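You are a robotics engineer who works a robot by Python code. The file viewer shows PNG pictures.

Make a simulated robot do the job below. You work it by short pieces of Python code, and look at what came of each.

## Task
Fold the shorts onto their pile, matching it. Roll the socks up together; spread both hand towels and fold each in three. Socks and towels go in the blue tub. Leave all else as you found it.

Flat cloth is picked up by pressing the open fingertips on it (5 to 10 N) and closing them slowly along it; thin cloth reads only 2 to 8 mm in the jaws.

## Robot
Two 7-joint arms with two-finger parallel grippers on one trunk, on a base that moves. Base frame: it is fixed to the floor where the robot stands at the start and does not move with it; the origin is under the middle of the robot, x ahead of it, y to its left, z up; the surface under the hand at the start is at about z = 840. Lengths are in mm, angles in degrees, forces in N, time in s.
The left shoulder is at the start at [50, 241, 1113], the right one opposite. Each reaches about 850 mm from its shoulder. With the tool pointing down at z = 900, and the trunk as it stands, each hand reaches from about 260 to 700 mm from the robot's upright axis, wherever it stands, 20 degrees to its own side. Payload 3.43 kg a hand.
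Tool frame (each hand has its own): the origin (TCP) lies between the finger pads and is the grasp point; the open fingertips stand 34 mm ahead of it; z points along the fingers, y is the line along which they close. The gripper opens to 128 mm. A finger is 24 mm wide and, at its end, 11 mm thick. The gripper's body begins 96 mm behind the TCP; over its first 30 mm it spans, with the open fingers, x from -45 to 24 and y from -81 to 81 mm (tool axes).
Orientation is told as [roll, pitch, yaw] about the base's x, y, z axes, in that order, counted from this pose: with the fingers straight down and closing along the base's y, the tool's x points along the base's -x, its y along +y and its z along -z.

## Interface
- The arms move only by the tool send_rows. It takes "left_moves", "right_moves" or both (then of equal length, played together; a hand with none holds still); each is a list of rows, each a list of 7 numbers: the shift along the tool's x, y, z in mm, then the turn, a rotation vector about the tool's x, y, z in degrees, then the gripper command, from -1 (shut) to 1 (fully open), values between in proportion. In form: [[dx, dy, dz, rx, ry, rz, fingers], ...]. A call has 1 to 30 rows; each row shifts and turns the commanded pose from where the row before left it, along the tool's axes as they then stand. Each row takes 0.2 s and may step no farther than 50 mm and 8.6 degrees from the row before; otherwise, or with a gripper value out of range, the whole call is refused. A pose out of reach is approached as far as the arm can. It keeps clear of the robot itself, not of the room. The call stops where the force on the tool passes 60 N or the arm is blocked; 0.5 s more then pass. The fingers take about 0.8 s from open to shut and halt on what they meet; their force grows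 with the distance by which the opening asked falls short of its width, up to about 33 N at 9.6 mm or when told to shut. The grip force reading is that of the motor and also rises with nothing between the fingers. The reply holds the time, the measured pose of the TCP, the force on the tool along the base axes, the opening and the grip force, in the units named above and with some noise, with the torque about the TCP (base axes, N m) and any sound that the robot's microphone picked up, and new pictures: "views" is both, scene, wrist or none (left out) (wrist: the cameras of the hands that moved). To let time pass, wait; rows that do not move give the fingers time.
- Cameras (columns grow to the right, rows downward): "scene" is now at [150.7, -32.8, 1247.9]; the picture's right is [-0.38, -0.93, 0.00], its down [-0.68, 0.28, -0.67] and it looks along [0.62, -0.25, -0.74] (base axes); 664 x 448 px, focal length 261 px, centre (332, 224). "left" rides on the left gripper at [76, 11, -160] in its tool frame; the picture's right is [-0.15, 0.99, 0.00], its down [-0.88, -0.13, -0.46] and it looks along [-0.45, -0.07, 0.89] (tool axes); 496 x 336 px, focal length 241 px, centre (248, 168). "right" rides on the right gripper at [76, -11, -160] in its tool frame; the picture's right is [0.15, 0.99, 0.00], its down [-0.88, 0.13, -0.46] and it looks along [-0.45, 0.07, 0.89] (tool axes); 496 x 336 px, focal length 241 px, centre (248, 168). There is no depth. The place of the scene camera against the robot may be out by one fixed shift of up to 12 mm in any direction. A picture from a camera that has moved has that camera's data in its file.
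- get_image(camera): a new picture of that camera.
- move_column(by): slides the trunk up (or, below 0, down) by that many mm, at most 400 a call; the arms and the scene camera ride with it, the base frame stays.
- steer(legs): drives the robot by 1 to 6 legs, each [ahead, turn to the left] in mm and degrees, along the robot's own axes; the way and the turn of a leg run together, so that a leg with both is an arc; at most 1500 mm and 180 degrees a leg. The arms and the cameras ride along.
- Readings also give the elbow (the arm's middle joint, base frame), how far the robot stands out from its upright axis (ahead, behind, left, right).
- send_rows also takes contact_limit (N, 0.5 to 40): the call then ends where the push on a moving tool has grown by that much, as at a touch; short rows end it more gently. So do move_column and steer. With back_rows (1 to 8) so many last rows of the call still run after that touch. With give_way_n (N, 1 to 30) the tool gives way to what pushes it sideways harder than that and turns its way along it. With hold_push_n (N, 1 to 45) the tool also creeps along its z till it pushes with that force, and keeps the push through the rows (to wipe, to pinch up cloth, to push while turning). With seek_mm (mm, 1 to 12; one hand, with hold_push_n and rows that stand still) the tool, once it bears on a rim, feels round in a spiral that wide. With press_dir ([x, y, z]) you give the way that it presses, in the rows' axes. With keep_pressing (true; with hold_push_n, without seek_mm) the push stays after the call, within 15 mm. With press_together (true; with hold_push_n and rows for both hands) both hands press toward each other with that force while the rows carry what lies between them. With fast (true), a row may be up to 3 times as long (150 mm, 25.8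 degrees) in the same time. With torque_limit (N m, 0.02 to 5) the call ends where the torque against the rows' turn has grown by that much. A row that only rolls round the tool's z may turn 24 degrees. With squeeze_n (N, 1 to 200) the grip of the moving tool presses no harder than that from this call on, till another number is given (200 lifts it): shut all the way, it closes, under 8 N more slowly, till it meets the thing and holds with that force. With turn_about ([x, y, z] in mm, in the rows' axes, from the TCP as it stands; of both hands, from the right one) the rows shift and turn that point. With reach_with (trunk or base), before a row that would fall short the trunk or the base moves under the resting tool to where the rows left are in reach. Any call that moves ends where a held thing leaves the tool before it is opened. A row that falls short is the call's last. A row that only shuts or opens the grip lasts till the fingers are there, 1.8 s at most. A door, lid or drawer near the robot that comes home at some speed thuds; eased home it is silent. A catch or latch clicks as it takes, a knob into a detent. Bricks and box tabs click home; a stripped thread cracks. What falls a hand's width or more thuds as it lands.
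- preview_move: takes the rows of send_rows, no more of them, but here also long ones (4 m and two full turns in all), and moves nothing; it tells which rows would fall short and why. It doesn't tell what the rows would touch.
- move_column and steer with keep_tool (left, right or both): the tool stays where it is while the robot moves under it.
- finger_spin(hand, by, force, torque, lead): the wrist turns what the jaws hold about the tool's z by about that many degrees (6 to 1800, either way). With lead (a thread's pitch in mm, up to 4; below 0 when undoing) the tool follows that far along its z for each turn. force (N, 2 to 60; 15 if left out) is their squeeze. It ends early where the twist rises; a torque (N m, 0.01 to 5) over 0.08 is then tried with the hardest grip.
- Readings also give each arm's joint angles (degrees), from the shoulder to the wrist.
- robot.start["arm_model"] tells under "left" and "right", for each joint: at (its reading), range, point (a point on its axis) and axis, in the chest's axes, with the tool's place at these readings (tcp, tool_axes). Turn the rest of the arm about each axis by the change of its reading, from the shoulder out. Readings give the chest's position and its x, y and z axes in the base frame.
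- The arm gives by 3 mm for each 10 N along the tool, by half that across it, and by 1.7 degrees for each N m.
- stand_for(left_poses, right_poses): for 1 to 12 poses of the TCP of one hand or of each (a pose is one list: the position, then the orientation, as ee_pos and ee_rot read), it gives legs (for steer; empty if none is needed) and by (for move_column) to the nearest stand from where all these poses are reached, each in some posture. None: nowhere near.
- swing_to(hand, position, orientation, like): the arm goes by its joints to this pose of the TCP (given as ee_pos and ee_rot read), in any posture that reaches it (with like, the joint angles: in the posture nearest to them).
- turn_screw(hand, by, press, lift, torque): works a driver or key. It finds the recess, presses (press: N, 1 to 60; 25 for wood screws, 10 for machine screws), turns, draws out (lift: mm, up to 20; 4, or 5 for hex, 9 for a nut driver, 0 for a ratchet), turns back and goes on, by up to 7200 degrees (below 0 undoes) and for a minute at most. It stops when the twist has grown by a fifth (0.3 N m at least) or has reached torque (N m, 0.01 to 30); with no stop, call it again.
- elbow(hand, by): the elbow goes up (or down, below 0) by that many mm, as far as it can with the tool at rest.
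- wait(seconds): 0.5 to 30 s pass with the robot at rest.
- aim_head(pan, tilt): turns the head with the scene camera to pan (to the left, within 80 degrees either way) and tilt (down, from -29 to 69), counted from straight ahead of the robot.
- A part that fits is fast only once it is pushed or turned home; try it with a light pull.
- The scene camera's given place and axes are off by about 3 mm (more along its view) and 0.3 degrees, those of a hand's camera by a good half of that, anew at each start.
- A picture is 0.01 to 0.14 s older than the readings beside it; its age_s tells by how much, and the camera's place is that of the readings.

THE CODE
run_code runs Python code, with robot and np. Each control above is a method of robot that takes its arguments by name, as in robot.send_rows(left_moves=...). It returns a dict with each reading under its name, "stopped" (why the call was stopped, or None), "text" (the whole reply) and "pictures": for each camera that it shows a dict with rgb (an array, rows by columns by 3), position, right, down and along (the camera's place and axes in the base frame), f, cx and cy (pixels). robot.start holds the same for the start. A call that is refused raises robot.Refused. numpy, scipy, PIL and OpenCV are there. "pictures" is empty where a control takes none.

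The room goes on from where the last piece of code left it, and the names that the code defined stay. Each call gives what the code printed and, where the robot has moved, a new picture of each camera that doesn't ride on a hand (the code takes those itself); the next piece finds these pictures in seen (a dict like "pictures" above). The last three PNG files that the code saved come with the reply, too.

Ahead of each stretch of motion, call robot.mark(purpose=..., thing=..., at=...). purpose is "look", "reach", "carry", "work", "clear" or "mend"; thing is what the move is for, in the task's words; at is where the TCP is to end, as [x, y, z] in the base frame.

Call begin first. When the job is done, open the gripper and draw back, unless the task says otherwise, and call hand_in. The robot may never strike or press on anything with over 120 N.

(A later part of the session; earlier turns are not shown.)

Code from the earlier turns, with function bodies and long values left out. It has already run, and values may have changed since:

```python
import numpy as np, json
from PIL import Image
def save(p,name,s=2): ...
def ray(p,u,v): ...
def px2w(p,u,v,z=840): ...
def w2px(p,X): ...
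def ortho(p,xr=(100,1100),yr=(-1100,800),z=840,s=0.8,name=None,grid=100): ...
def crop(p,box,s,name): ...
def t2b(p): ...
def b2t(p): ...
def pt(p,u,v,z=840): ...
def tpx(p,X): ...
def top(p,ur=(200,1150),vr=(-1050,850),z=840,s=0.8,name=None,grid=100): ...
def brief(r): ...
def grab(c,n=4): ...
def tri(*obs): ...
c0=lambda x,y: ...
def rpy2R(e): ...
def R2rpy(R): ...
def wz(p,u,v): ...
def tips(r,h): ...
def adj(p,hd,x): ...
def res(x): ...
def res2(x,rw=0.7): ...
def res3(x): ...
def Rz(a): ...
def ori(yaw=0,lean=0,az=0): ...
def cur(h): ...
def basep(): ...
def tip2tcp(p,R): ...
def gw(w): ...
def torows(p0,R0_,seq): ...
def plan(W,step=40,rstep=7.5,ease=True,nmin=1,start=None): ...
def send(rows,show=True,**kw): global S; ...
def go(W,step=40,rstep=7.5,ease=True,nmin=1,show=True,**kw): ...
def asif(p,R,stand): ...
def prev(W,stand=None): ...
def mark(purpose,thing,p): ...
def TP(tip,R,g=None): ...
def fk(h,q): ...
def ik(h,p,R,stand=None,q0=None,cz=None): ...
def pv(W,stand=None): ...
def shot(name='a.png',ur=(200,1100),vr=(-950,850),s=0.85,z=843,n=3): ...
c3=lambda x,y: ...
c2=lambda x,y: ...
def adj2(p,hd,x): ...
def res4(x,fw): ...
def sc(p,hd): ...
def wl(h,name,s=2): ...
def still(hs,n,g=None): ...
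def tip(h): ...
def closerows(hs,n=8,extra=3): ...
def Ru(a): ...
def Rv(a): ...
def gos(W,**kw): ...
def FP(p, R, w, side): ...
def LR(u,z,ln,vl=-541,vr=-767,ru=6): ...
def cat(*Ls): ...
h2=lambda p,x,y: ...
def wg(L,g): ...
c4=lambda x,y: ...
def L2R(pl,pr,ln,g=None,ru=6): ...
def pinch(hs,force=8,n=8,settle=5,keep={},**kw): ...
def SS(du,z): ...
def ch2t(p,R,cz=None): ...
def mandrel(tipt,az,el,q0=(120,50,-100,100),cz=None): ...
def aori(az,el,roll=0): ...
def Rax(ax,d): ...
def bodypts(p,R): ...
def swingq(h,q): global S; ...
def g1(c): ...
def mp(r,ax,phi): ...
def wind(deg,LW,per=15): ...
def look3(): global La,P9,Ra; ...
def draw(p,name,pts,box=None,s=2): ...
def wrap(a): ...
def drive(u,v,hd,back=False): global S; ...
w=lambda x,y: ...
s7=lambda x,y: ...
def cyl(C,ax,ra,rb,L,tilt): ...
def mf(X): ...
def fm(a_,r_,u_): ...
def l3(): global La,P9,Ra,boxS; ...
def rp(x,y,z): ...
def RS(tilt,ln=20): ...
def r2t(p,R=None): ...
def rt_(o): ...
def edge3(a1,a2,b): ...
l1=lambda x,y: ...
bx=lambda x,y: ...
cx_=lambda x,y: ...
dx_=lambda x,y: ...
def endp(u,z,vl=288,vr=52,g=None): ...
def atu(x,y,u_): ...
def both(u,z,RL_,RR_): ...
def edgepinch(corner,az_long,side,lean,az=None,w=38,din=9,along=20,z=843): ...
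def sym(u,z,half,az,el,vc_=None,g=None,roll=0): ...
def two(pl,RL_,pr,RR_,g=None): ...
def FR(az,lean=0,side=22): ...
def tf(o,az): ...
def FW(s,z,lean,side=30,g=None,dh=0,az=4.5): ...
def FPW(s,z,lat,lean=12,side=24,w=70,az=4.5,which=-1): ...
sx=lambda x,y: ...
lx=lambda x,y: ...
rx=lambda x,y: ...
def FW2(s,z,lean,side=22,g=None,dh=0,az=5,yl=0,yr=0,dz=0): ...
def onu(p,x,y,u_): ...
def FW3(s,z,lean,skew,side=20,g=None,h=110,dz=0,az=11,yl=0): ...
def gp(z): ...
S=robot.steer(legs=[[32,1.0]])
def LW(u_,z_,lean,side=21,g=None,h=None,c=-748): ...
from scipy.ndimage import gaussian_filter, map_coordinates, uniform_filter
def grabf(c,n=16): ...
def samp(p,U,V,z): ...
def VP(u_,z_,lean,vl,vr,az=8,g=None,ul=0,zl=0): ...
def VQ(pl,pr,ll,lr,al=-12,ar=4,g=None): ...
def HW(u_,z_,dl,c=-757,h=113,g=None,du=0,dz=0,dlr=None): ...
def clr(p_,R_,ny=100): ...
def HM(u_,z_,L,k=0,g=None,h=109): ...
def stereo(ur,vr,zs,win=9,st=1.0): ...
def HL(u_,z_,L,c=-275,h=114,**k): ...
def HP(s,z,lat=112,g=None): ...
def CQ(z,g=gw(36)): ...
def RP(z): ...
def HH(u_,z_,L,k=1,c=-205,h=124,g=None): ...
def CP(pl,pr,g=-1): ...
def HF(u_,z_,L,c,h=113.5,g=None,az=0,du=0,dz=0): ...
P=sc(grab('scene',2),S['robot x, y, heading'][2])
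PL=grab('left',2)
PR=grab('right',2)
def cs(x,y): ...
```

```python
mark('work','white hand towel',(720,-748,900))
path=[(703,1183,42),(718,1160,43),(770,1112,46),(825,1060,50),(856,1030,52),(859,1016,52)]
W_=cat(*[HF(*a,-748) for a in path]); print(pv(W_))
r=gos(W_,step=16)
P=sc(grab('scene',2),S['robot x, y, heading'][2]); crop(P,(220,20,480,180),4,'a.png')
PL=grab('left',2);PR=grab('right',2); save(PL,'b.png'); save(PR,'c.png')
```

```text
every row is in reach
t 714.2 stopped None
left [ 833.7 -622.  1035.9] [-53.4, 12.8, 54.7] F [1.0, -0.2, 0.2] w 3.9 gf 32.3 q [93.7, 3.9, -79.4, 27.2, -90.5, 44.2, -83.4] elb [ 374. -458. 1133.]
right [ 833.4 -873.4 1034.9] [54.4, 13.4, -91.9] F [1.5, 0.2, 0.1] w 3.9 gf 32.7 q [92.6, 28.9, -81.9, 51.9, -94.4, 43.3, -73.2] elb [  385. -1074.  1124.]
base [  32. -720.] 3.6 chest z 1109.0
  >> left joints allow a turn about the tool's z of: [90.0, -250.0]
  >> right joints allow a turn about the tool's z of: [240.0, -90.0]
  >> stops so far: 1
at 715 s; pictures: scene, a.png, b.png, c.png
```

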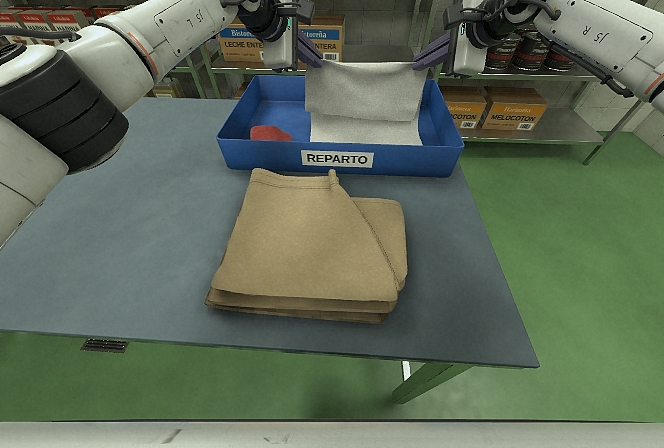

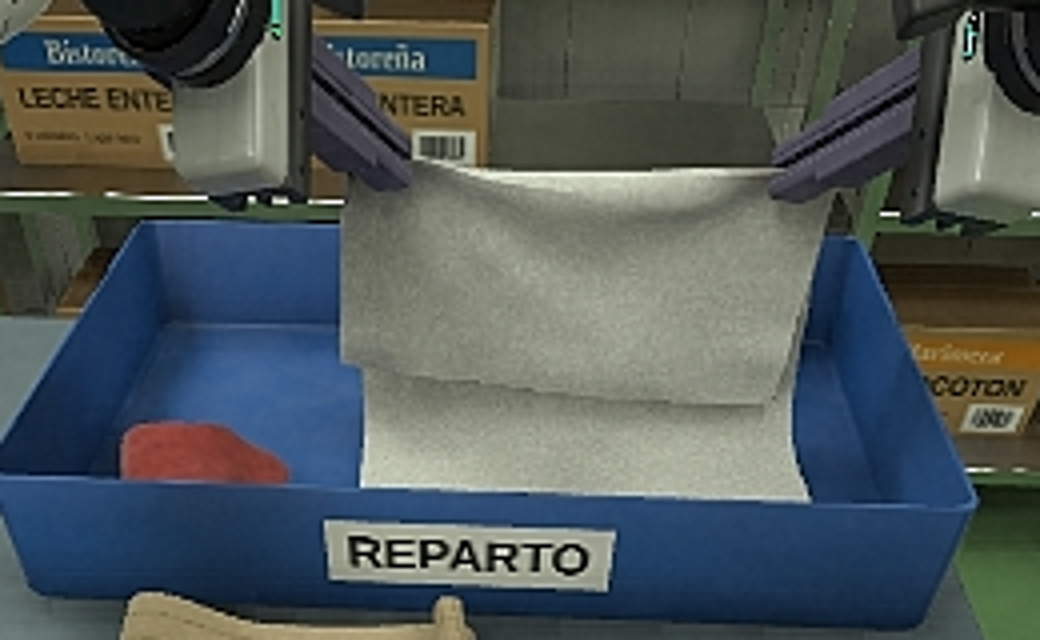

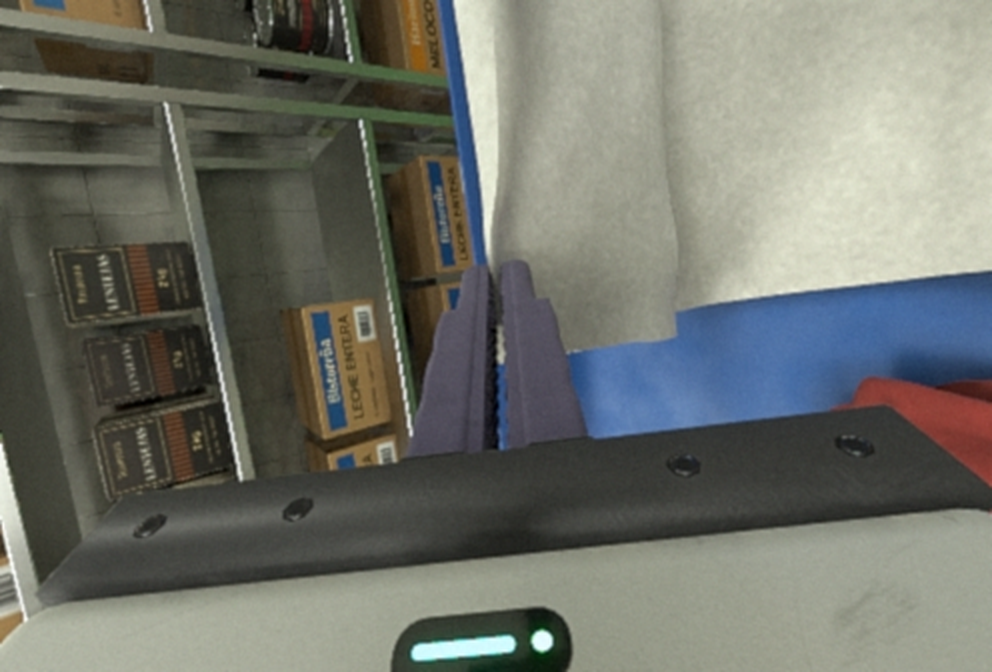

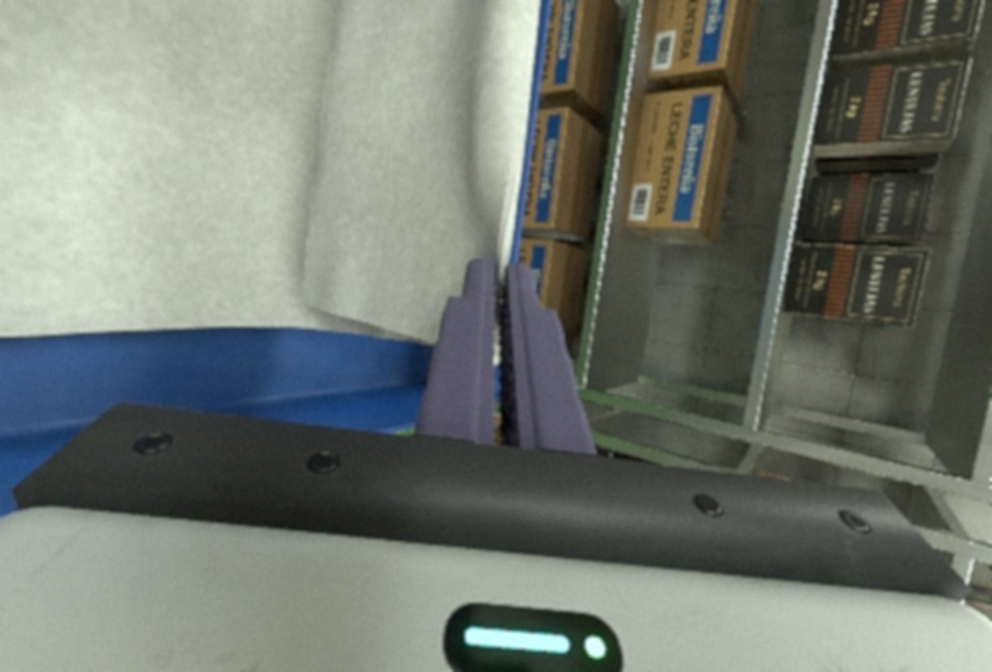

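```python
def cs(x,y): return (P,220+x/4,20+y/4)
print('shortL',tri(cs(341,363),h2(PL,676,337)),'shortR',tri(cs(773,404),h2(PR,306,300)))
print('shortM',[onu(P,220+560/4,20+392/4,u_).tolist() for u_ in (860,872,885)])
print('bottom edges',[pt(PL,x/2,y/2,851).round() for x,y in((990,271),(800,292))],[pt(PR,x/2,y/2,851).round() for x,y in((2,337),(200,329))])
print(tip('left'),tip('right'))
```

```text
shortL (array([ 854.3, -593.8,  897.8]), [1.0, 1.0]) shortR (array([ 859.8, -886.1,  876.9]), [5.2, 5.2])
shortM [[860.0, -745.0, 879.0], [872.0, -746.0, 873.0], [885.0, -746.0, 866.0]]
bottom edges [array([ 734., -614.,  851.]), array([ 807., -610.,  851.])] [array([ 738., -907.,  851.]), array([ 816., -903.,  851.])]
[ 858.62610786 -634.06032939 1016.13211774] [ 858.55246929 -860.98446411 1015.64664376]
at 715 s; pictures: none, as the robot has not moved
```

```python
def clr(p_,R_,ny=100,w=4):
    X,Y,Z=np.meshgrid(np.linspace(-45,24,5),np.linspace(-ny,ny,41),np.linspace(-160,-96,5)); A=np.stack([X.ravel(),Y.ravel(),Z.ravel()],1)
    B=np.array([[x,s*(w/2+(11 if z>4 else 16+(4-z)*0.09)),z] for x in(-12,12) for s in(-1,1) for z in np.linspace(-96,34,40)])
    Q=p_+np.r_[A,B]@R_.T
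    d1=np.hypot(np.maximum(0,np.abs(Q[:,0]-667)-3),np.maximum(0,Q[:,2]-920)).min()
    d2=np.hypot(np.maximum(0,np.abs(Q[:,1]+955)-6),np.maximum(0,Q[:,2]-920)).min()
    return round(d1),round(d2)
path=[(861,997,52),(845,984,48),(821,967,42),(772,922,28),(740,890,19),(724,876,15)]
for a in path+[(718,866,13)]:
    W_=HF(*a,-748); print(a,[(ik(h,*W_[h][:2])[1],clr(*W_[h][:2])) for h in W_])
r=gos(cat(*[HF(*a,-748) for a in path[:3]]),step=12)
P=sc(grab('scene',2),S['robot x, y, heading'][2]); crop(P,(220,20,480,180),4,'a.png')
PL=grab('left',2);PR=grab('right',2); save(PL,'b.png'); save(PR,'c.png')
```

```text
(861, 997, 52) [(0.0, (79, 311)), (0.0, (77, 61))]
(845, 984, 48) [(0.0, (68, 309)), (0.0, (65, 58))]
(821, 967, 42) [(0.0, (59, 306)), (0.0, (57, 56))]
(772, 922, 28) [(0.0, (56, 303)), (0.0, (55, 46))]
(740, 890, 19) [(0.0, (36, 303)), (0.0, (35, 35))]
(724, 876, 15) [(0.0, (20, 303)), (0.0, (19, 30))]
(718, 866, 13) [(0.0, (13, 303)), (0.0, (12, 24))]
t 717.1 stopped None
left [ 800.4 -622.2  990. ] [-44.1, 15.1, 56.3] F [1.1, -0.3, 0.1] w 3.9 gf 32.6 q [91.8, 8.1, -81.5, 35.8, -90.4, 50.8, -76.7] elb [ 372. -435. 1122.]
right [ 799.  -873.3  990.7] [44.5, 15.5, -94.2] F [1.2, 0.6, 0.1] w 3.9 gf 33.0 q [91.3, 31.2, -83.1, 56.8, -92.6, 50.3, -69.2] elb [  380. -1086.  1118.]
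base [  32. -720.] 3.6 chest z 1109.0
  >> left joints allow a turn about the tool's z of: [90.0, -250.0]
  >> right joints allow a turn about the tool's z of: [240.0, -100.0]
  >> stops so far: 1
at 717 s; pictures: scene, a.png, b.png, c.png
```

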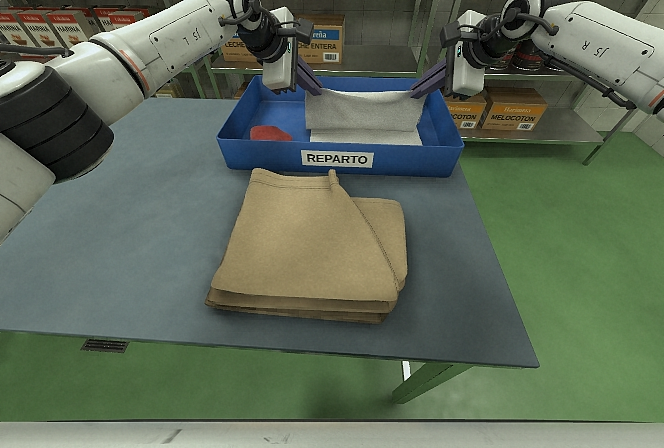

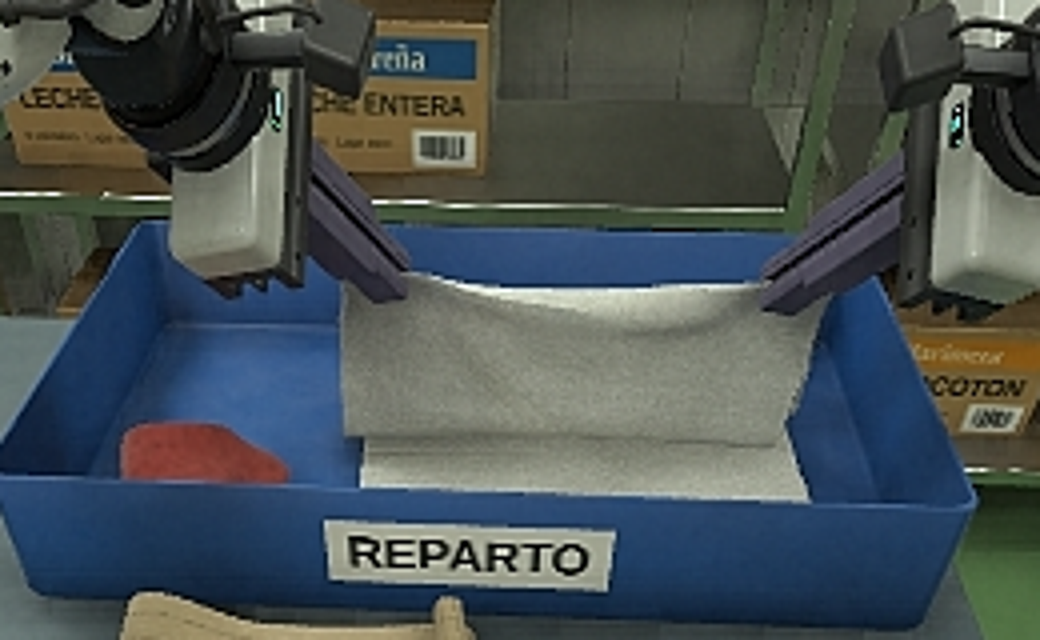

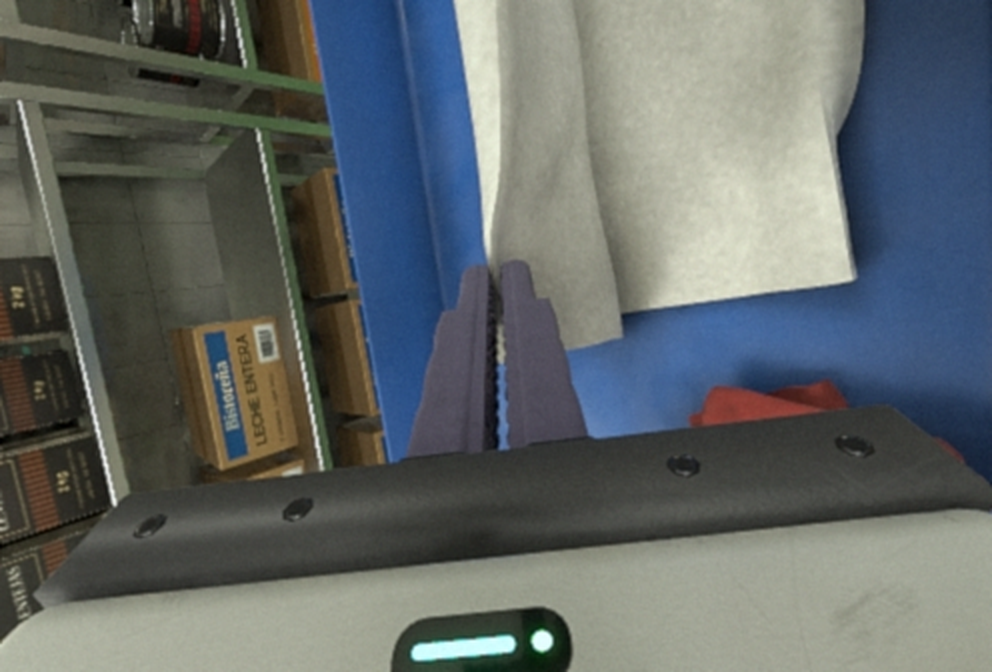

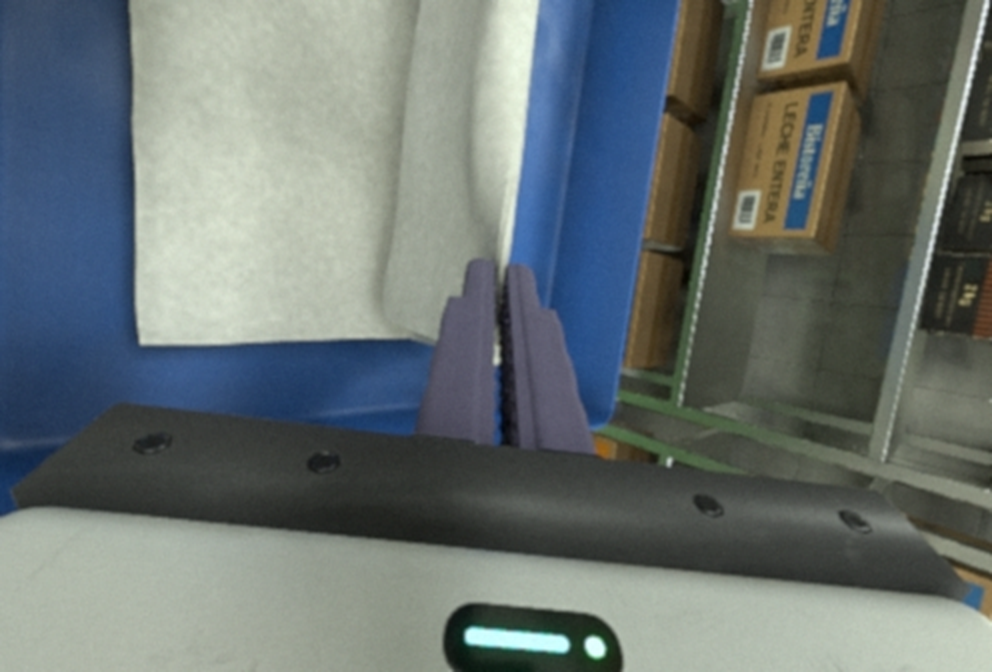

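```python
PL=grab('left',6);PR=grab('right',6);P=sc(grab('scene',4),S['robot x, y, heading'][2])
top(PL,(680,900),(-800,-560),853,4,'b.png',20); top(PR,(680,900),(-950,-710),853,4,'c.png',20)
crop(P,(295,85,435,150),8,'a.png')
def cs(x,y): return (P,220+x/4,20+y/4)
print('shortL',tri(cs(344,436),h2(PL,623,337)),'shortR',tri(cs(774,445),h2(PR,384,318)))
```

```text
shortL (array([ 827.3, -596. ,  859.9]), [1.1, 1.1]) shortR (array([ 835.3, -889.9,  859.9]), [2.7, 2.7])
at 717 s; pictures: b.png, c.png, a.png
```

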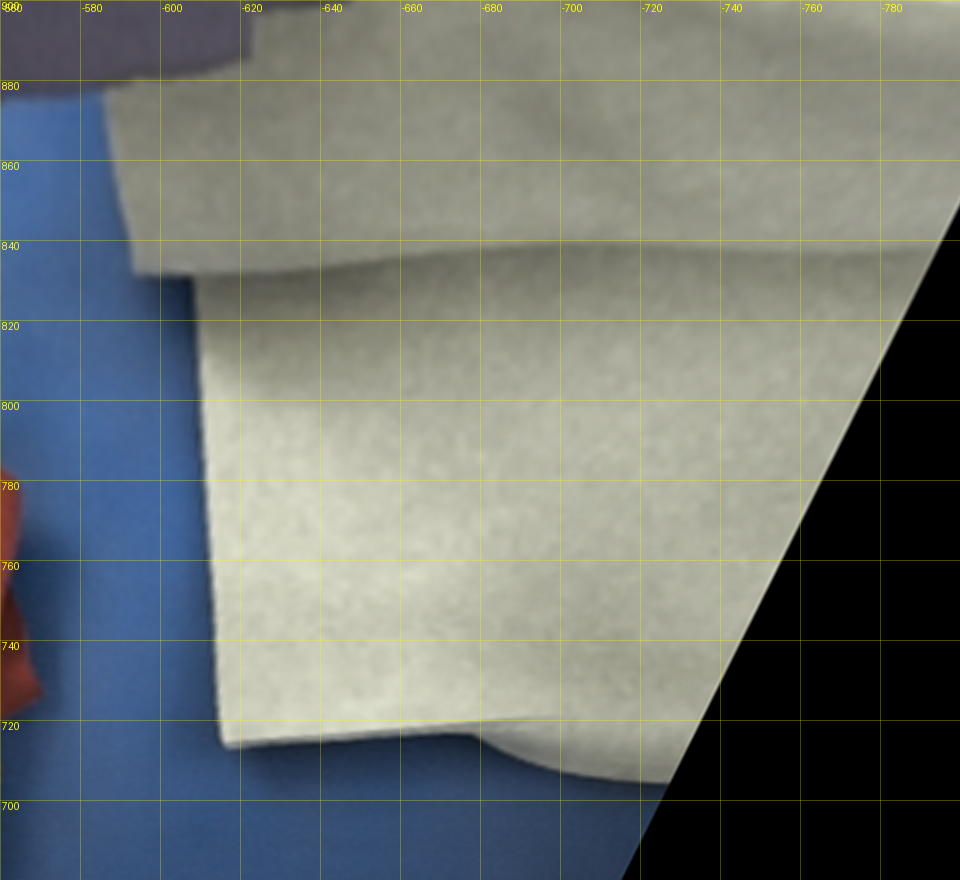

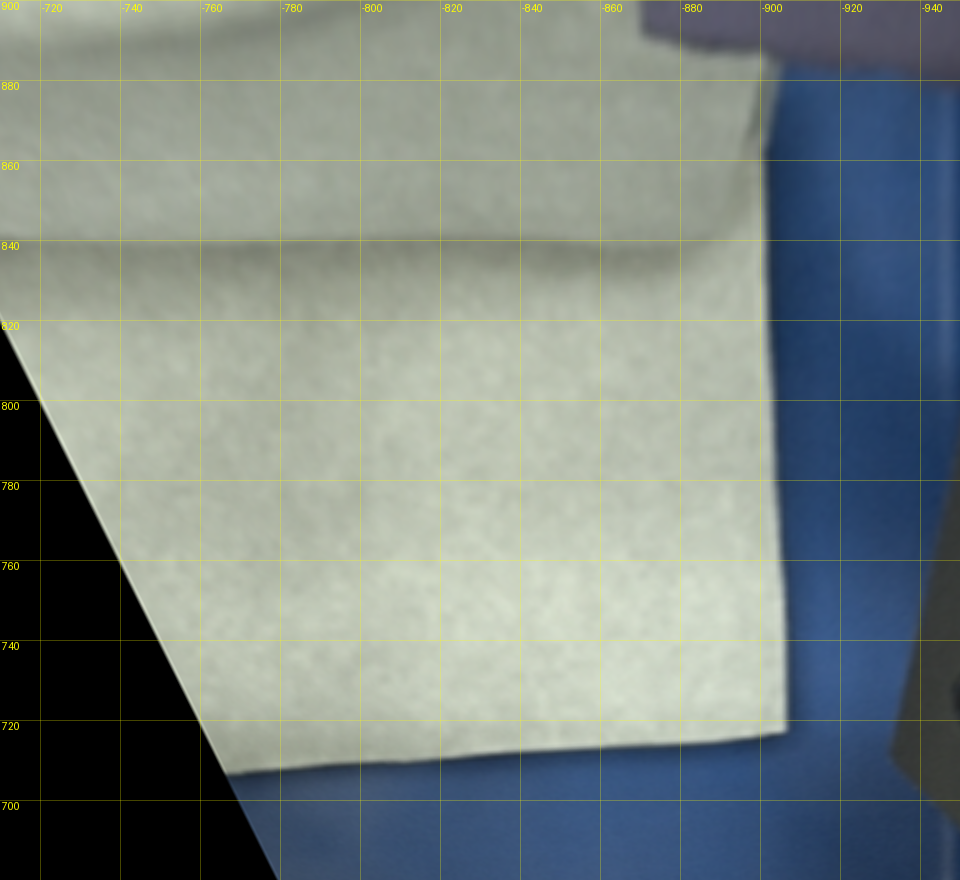

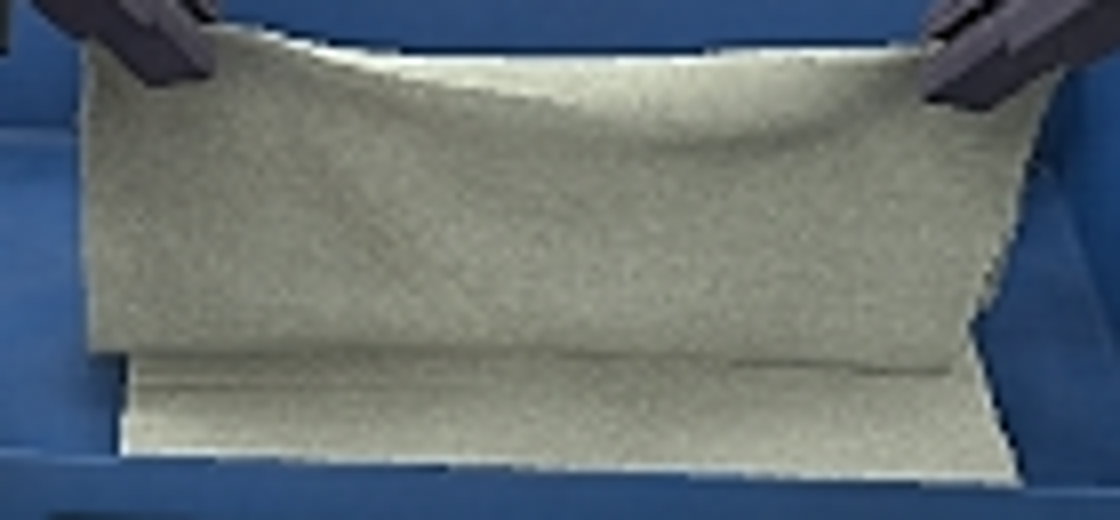

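```python
path=[(795,949,35),(760,914,24),(735,887,18),(720,872,14)]
r=gos(cat(*[HF(*a,-750) for a in path]),step=12)
P=sc(grab('scene',2),S['robot x, y, heading'][2]); crop(P,(220,20,480,180),4,'a.png')
PL=grab('left',2);PR=grab('right',2); save(PL,'b.png'); save(PR,'c.png')
```

```text
t 720.1 stopped None
left [ 712.1 -623.4  904.2] [-14.5, 20.3, 65.9] F [0.4, -2.6, -0.3] w 3.9 gf 32.0 q [88.7, 5.5, -81.5, 30.8, -82.5, 73.6, -73.3] elb [ 374. -450. 1105.]
right [ 712.4 -875.6  903.4] [15.2, 20.6, -104.0] F [1.6, -0.6, 1.9] w 3.6 gf 32.9 q [88.0, 30.3, -83.8, 54.2, -81.5, 71.2, -66.4] elb [  382. -1082.  1101.]
base [  32. -720.] 3.6 chest z 1109.0
  >> left joints allow a turn about the tool's z of: [100.0, -240.0]
  >> right joints allow a turn about the tool's z of: [240.0, -100.0]
  >> stops so far: 1
at 720 s; pictures: scene, a.png, b.png, c.png
```

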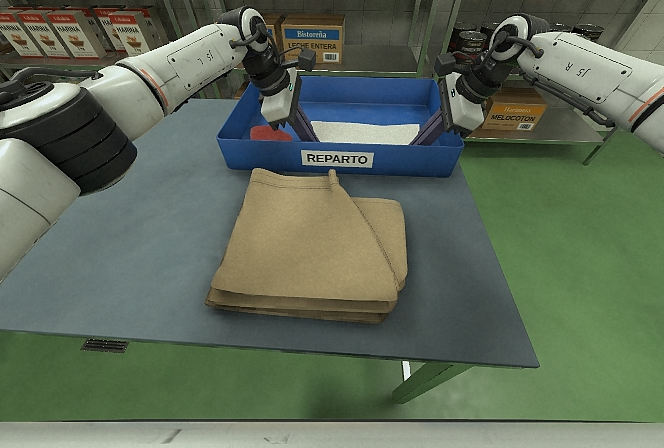

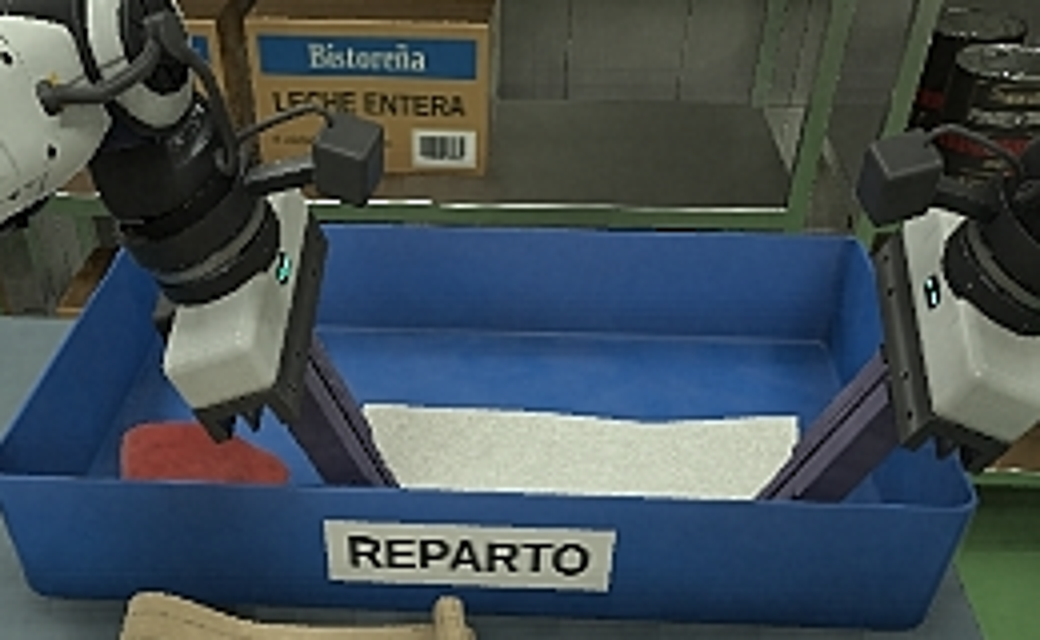

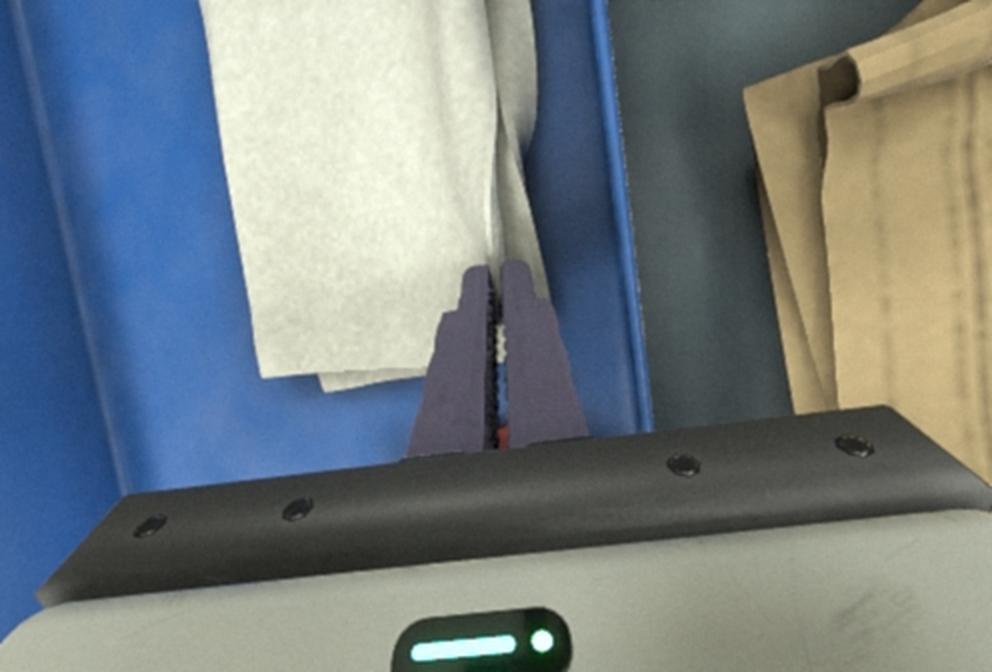

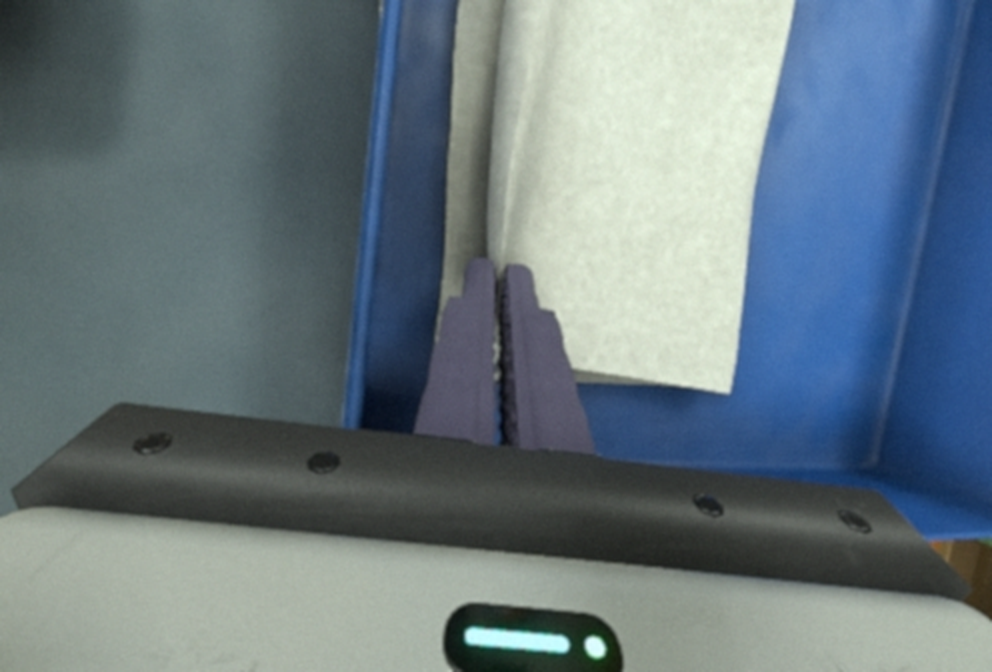

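```python
print('far',[pt(p_,x/2,y/2,860).round() for p_,x,y in((PL,262,378),(PL,230,190),(PR,731,393),(PR,755,190))])
print('flap',pt(PL,325/2,391/2,855).round())
print('bottom hem',[pt(p_,x/2,y/2,852).round() for p_,x,y in((PL,547,295),(PL,537,90),(PR,440,330),(PR,452,100))])
print(tip('left'),tip('right'))
```

```text
far [array([ 863., -605.,  860.]), array([ 861., -707.,  860.]), array([ 868., -904.,  860.]), array([ 859., -794.,  860.])]
flap [ 828. -594.  855.]
bottom hem [array([ 701., -630.,  852.]), array([ 694., -720.,  852.]), array([ 703., -885.,  852.]), array([ 696., -784.,  852.])]
[ 719.50503832 -635.53521342  873.32749139] [ 720.31125891 -863.38606077  872.68736168]
at 720 s; pictures: none, as the robot has not moved
```

```python
path=[(719,867,13,-1),(720,868,13,gw(15)),(715,877,11,gw(16)),(712,893,10,gw(16)),(718,925,12,gw(20)),(745,1000,24,gw(30))]
for a in path: 
    W_=HF(*a[:3],-750); print(a[:3],[clr(*W_[h][:2],w=(a[3]+1)*64) for h in W_],[ik(h,*W_[h][:2])[1] for h in W_])
r=gos(cat(HF(719,867,13,-750)),step=8,show=False)
mark('clear','white hand towel',(735,-750,1030))
r=gos(cat(HF(720,868,13,-750,g=gw(15))),nmin=3,show=False)
r=gos(cat(*[HF(*a[:3],-750,g=a[3]) for a in path[2:]]),step=13)
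PL=grab('left',4);PR=grab('right',4)
top(PL,(660,930),(-960,-540),858,2.4,'b.png',50); top(PR,(660,930),(-960,-540),858,2.4,'c.png',50)
P=g1('scene'); crop(P,(220,20,480,180),4,'a.png')
```

```text
(719, 867, 13) [(16, 301), (15, 25)] [0.0, 0.0]
(720, 868, 13) [(10, 301), (9, 26)] [0.0, 0.0]
(715, 877, 11) [(10, 301), (9, 40)] [0.0, 0.0]
(712, 893, 10) [(12, 301), (11, 56)] [0.0, 0.0]
(718, 925, 12) [(27, 301), (27, 67)] [0.0, 0.0]
(745, 1000, 24) [(84, 310), (84, 99)] [0.0, 0.0]
t 725.9 stopped None
left [ 732.  -624.1 1027.9] [-25.3, 19.1, 62.0] F [1.1, -1.5, -1.6] w 29.6 gf 0.0 q [98.9, 7.5, -80.0, 34.8, -83.5, 74.1, -71.1] elb [ 368. -439. 1160.]
right [ 732.4 -875.6 1028.1] [25.9, 19.5, -99.9] F [0.4, -0.2, -0.8] w 29.9 gf 0.0 q [99.3, 30.9, -83.3, 55.5, -81.8, 73.0, -65.8] elb [  377. -1084.  1156.]
base [  32. -720.] 3.6 chest z 1108.7
  >> left joints allow a turn about the tool's z of: [100.0, -240.0]
  >> right joints allow a turn about the tool's z of: [240.0, -100.0]
  >> stops so far: 1
at 726 s; pictures: scene, b.png, c.png, a.png
```

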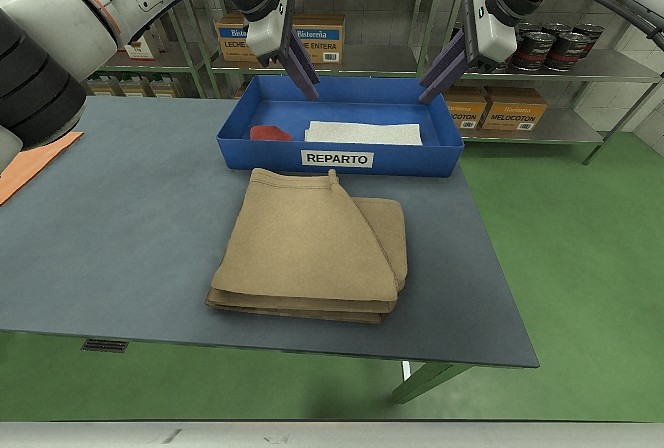

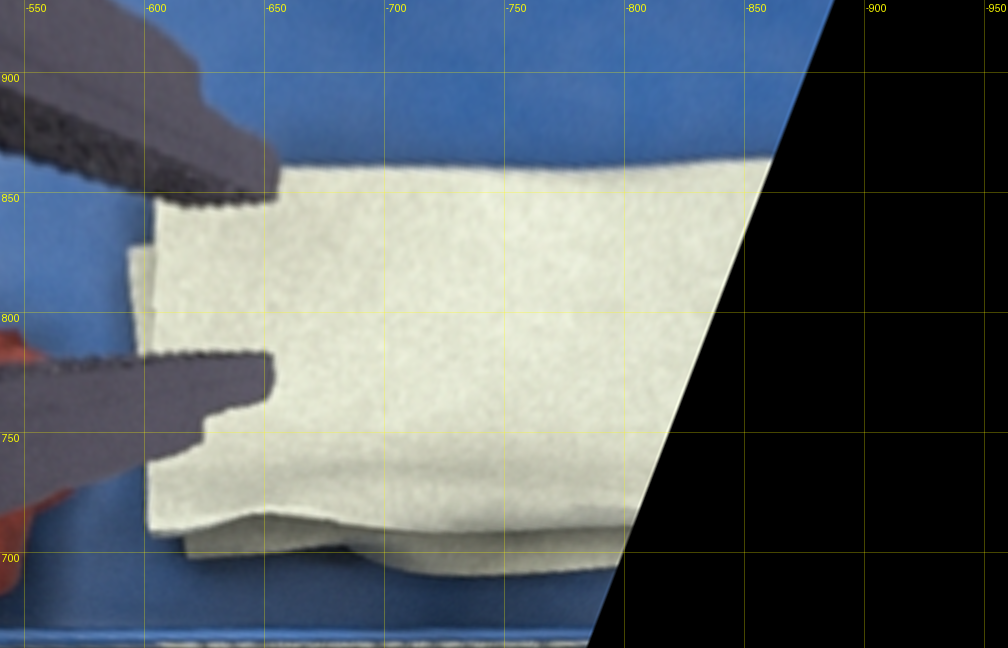

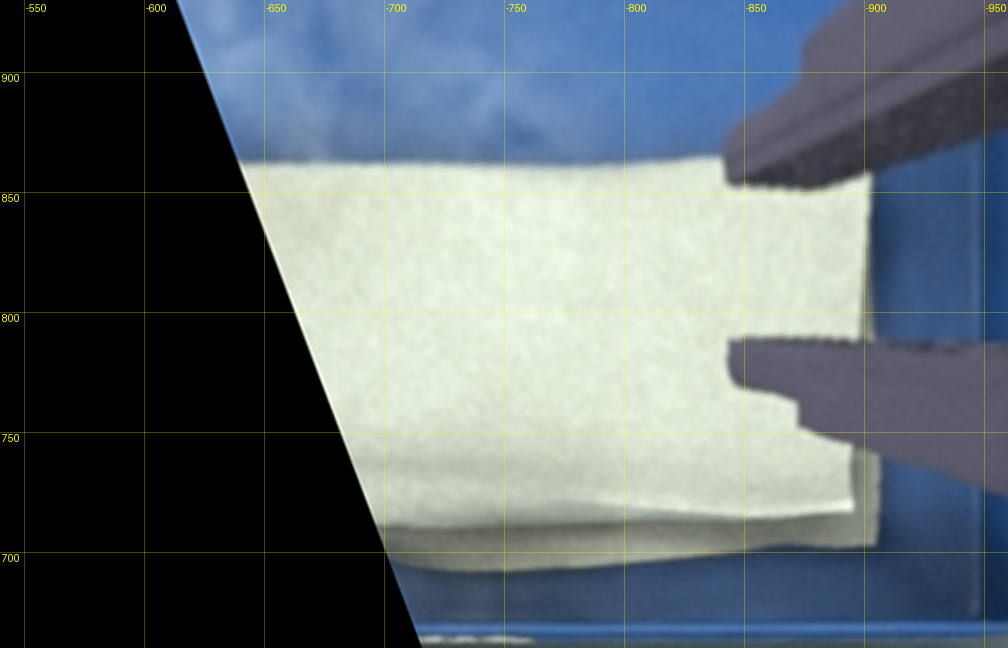

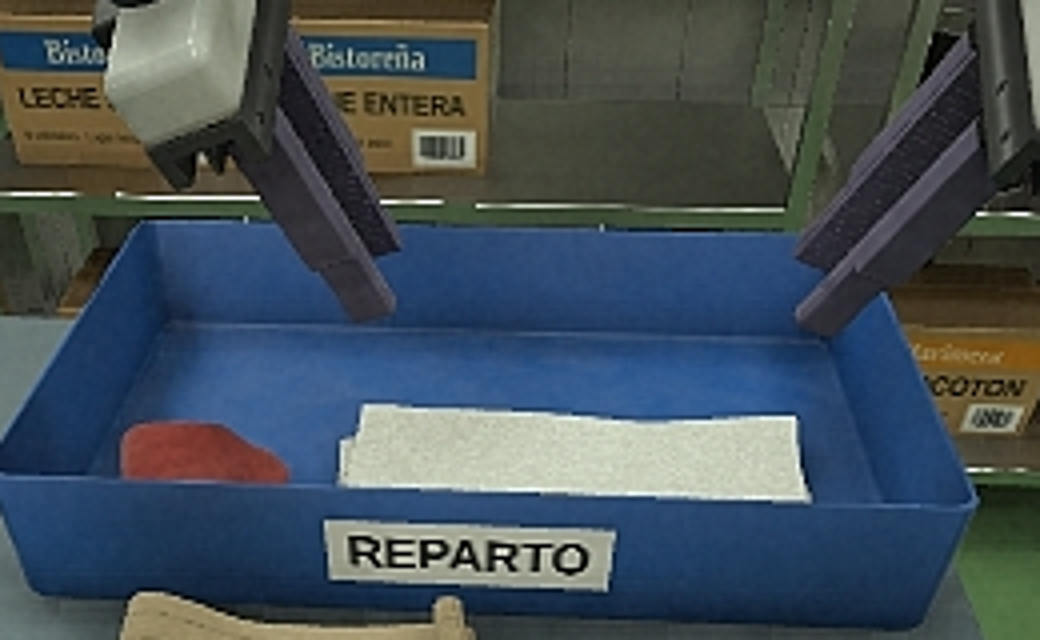

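```python
PL=grabf('left',20);PR=grabf('right',20)
U,V=np.meshgrid(np.arange(690,870,1.),np.arange(-795,-705,1.),indexing='ij')
zs=np.arange(844,895,1.); C=[]
for z in zs:
    a,ma=samp(PL,U,V,z); b,mb=samp(PR,U,V,z); m=(ma&mb)*1.
    a=(gaussian_filter(a,0.7)-gaussian_filter(a,(0.7,4)))*m; b=(gaussian_filter(b,0.7)-gaussian_filter(b,(0.7,4)))*m
    f=lambda x:uniform_filter(x.sum(1),7)
    C.append(f(a*b)/np.sqrt(f(a*a)*f(b*b)+1e-9))
C=np.array(C)
print([(int(U[i,0]),int(zs[C[:,i].argmax()]),round(float(C[:,i].max()),2)) for i in range(4,178,6)])
Image.fromarray(np.uint8(np.clip(C[::-1],0,1)*255)).resize((1080,306),0).save('a.png')
crop(PL,(200,60,360,200),6,'b.png'); crop(PR,(130,60,290,200),6,'c.png')
```

```text
[(694, 855, 0.41), (700, 856, 0.54), (706, 854, 0.49), (712, 870, 0.38), (718, 873, 0.68), (724, 873, 0.52), (730, 869, 0.43), (736, 866, 0.55), (742, 864, 0.72), (748, 864, 0.73), (754, 863, 0.74), (760, 863, 0.65), (766, 863, 0.67), (772, 863, 0.65), (778, 863, 0.68), (784, 863, 0.72), (790, 863, 0.65), (796, 863, 0.76), (802, 863, 0.76), (808, 863, 0.77), (814, 864, 0.81), (820, 863, 0.78), (826, 864, 0.66), (832, 866, 0.68), (838, 867, 0.76), (844, 868, 0.83), (850, 868, 0.62), (856, 852, 0.43), (862, 865, 0.43)]
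at 726 s; pictures: a.png, b.png, c.png
```

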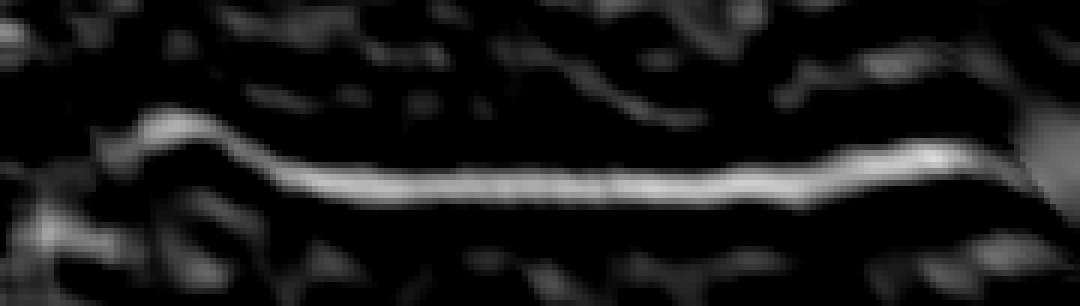

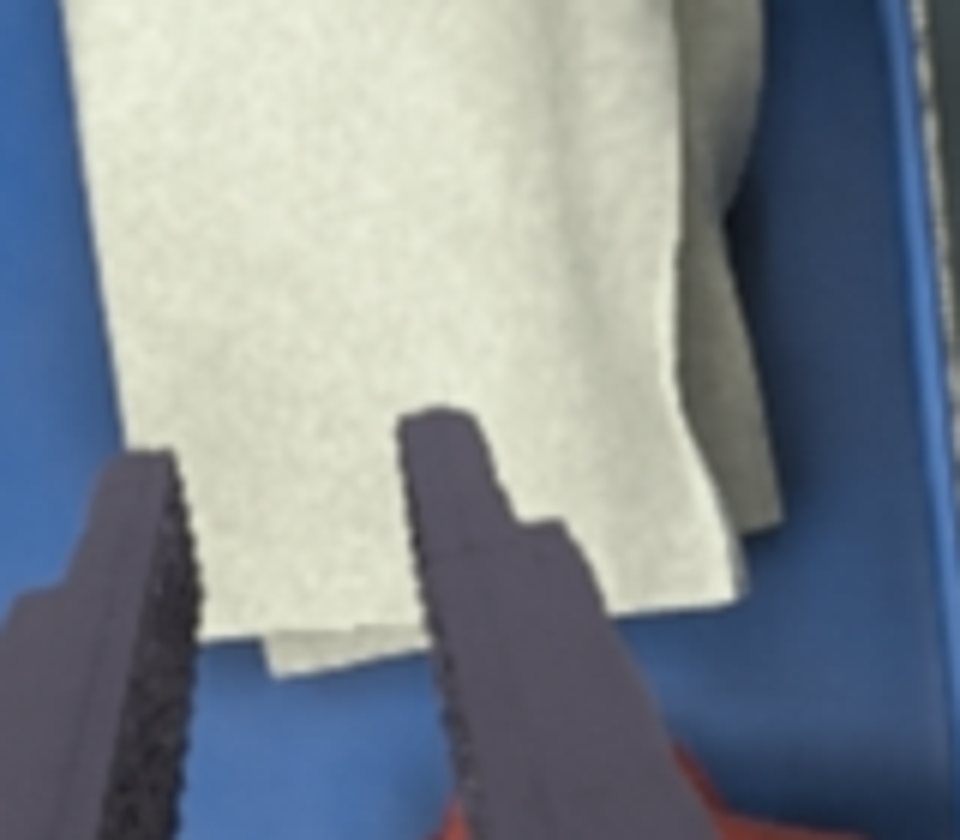

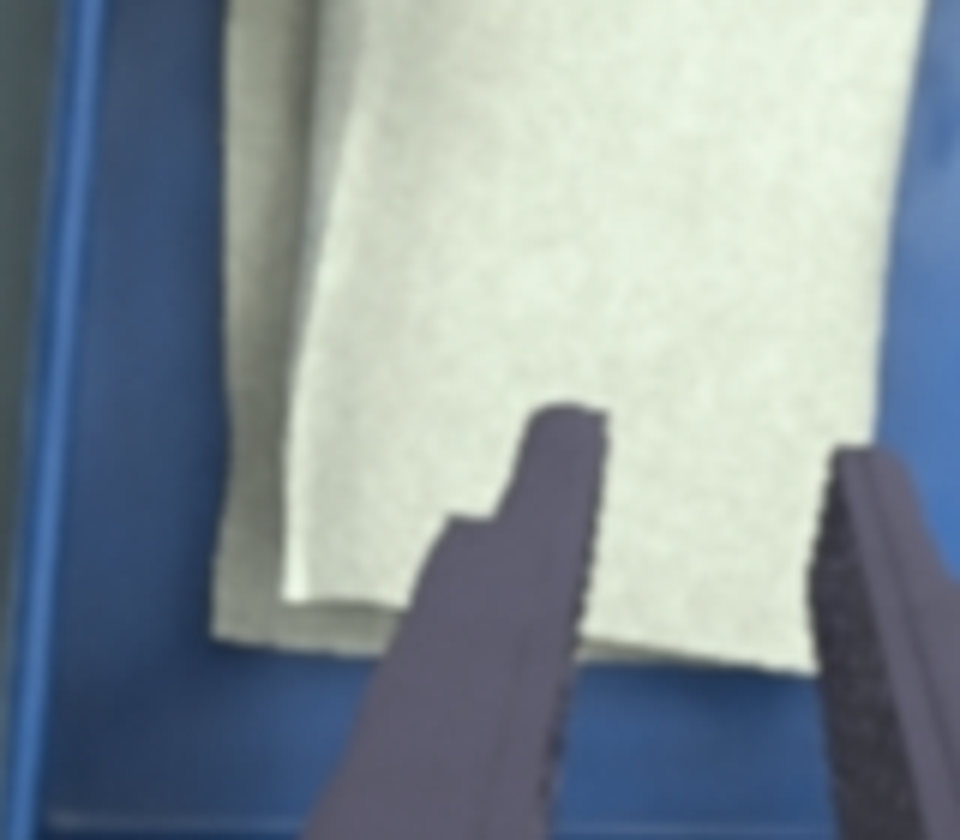

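```python
b_,hd=basep(); A3,B3=FR(hd,4,21)
mark('reach','orange hand towel',(465,170,880))
r=gos(cat(HF(620,1010,14,-725,h=118,az=2,du=-4,g=gw(44)),two(r2t((440,116,985)),A3,r2t((440,-116,985)),B3,gw(50))),step=38,show=False)
drive(26,168,0)
P=sc(grab('scene',3),S['robot x, y, heading'][2]); top(P,(280,850),(-60,400),843,1.6,'a.png',50)
PL=grab('left',3);PR=grab('right',3); top(PL,(280,700),(-40,380),843,2.1,'b.png',50); top(PR,(280,700),(-40,380),843,2.1,'c.png',50)
```

```text
t 740.9 stopped None
left [ 457.4  315.3 1016. ] [-4.4, 21.0, 69.8] F [0.0, -1.4, 0.1] w 49.7 gf 0.1 q [100.3, 47.9, -79.3, 106.7, -71.1, 85.0, -29.1] elb [ 284.  642. 1152.]
right [ 458.4   59.7 1017.1] [4.2, 21.0, -107.3] F [-0.1, 1.2, 0.5] w 49.7 gf 0.0 q [103.0, 47.4, -82.5, 106.7, -69.8, 83.2, -28.5] elb [ 289. -271. 1161.]
base [ 20. 185.] 0.3 chest z 1108.3
  >> stops so far: 1
at 741 s; pictures: scene, a.png, b.png, c.png
```

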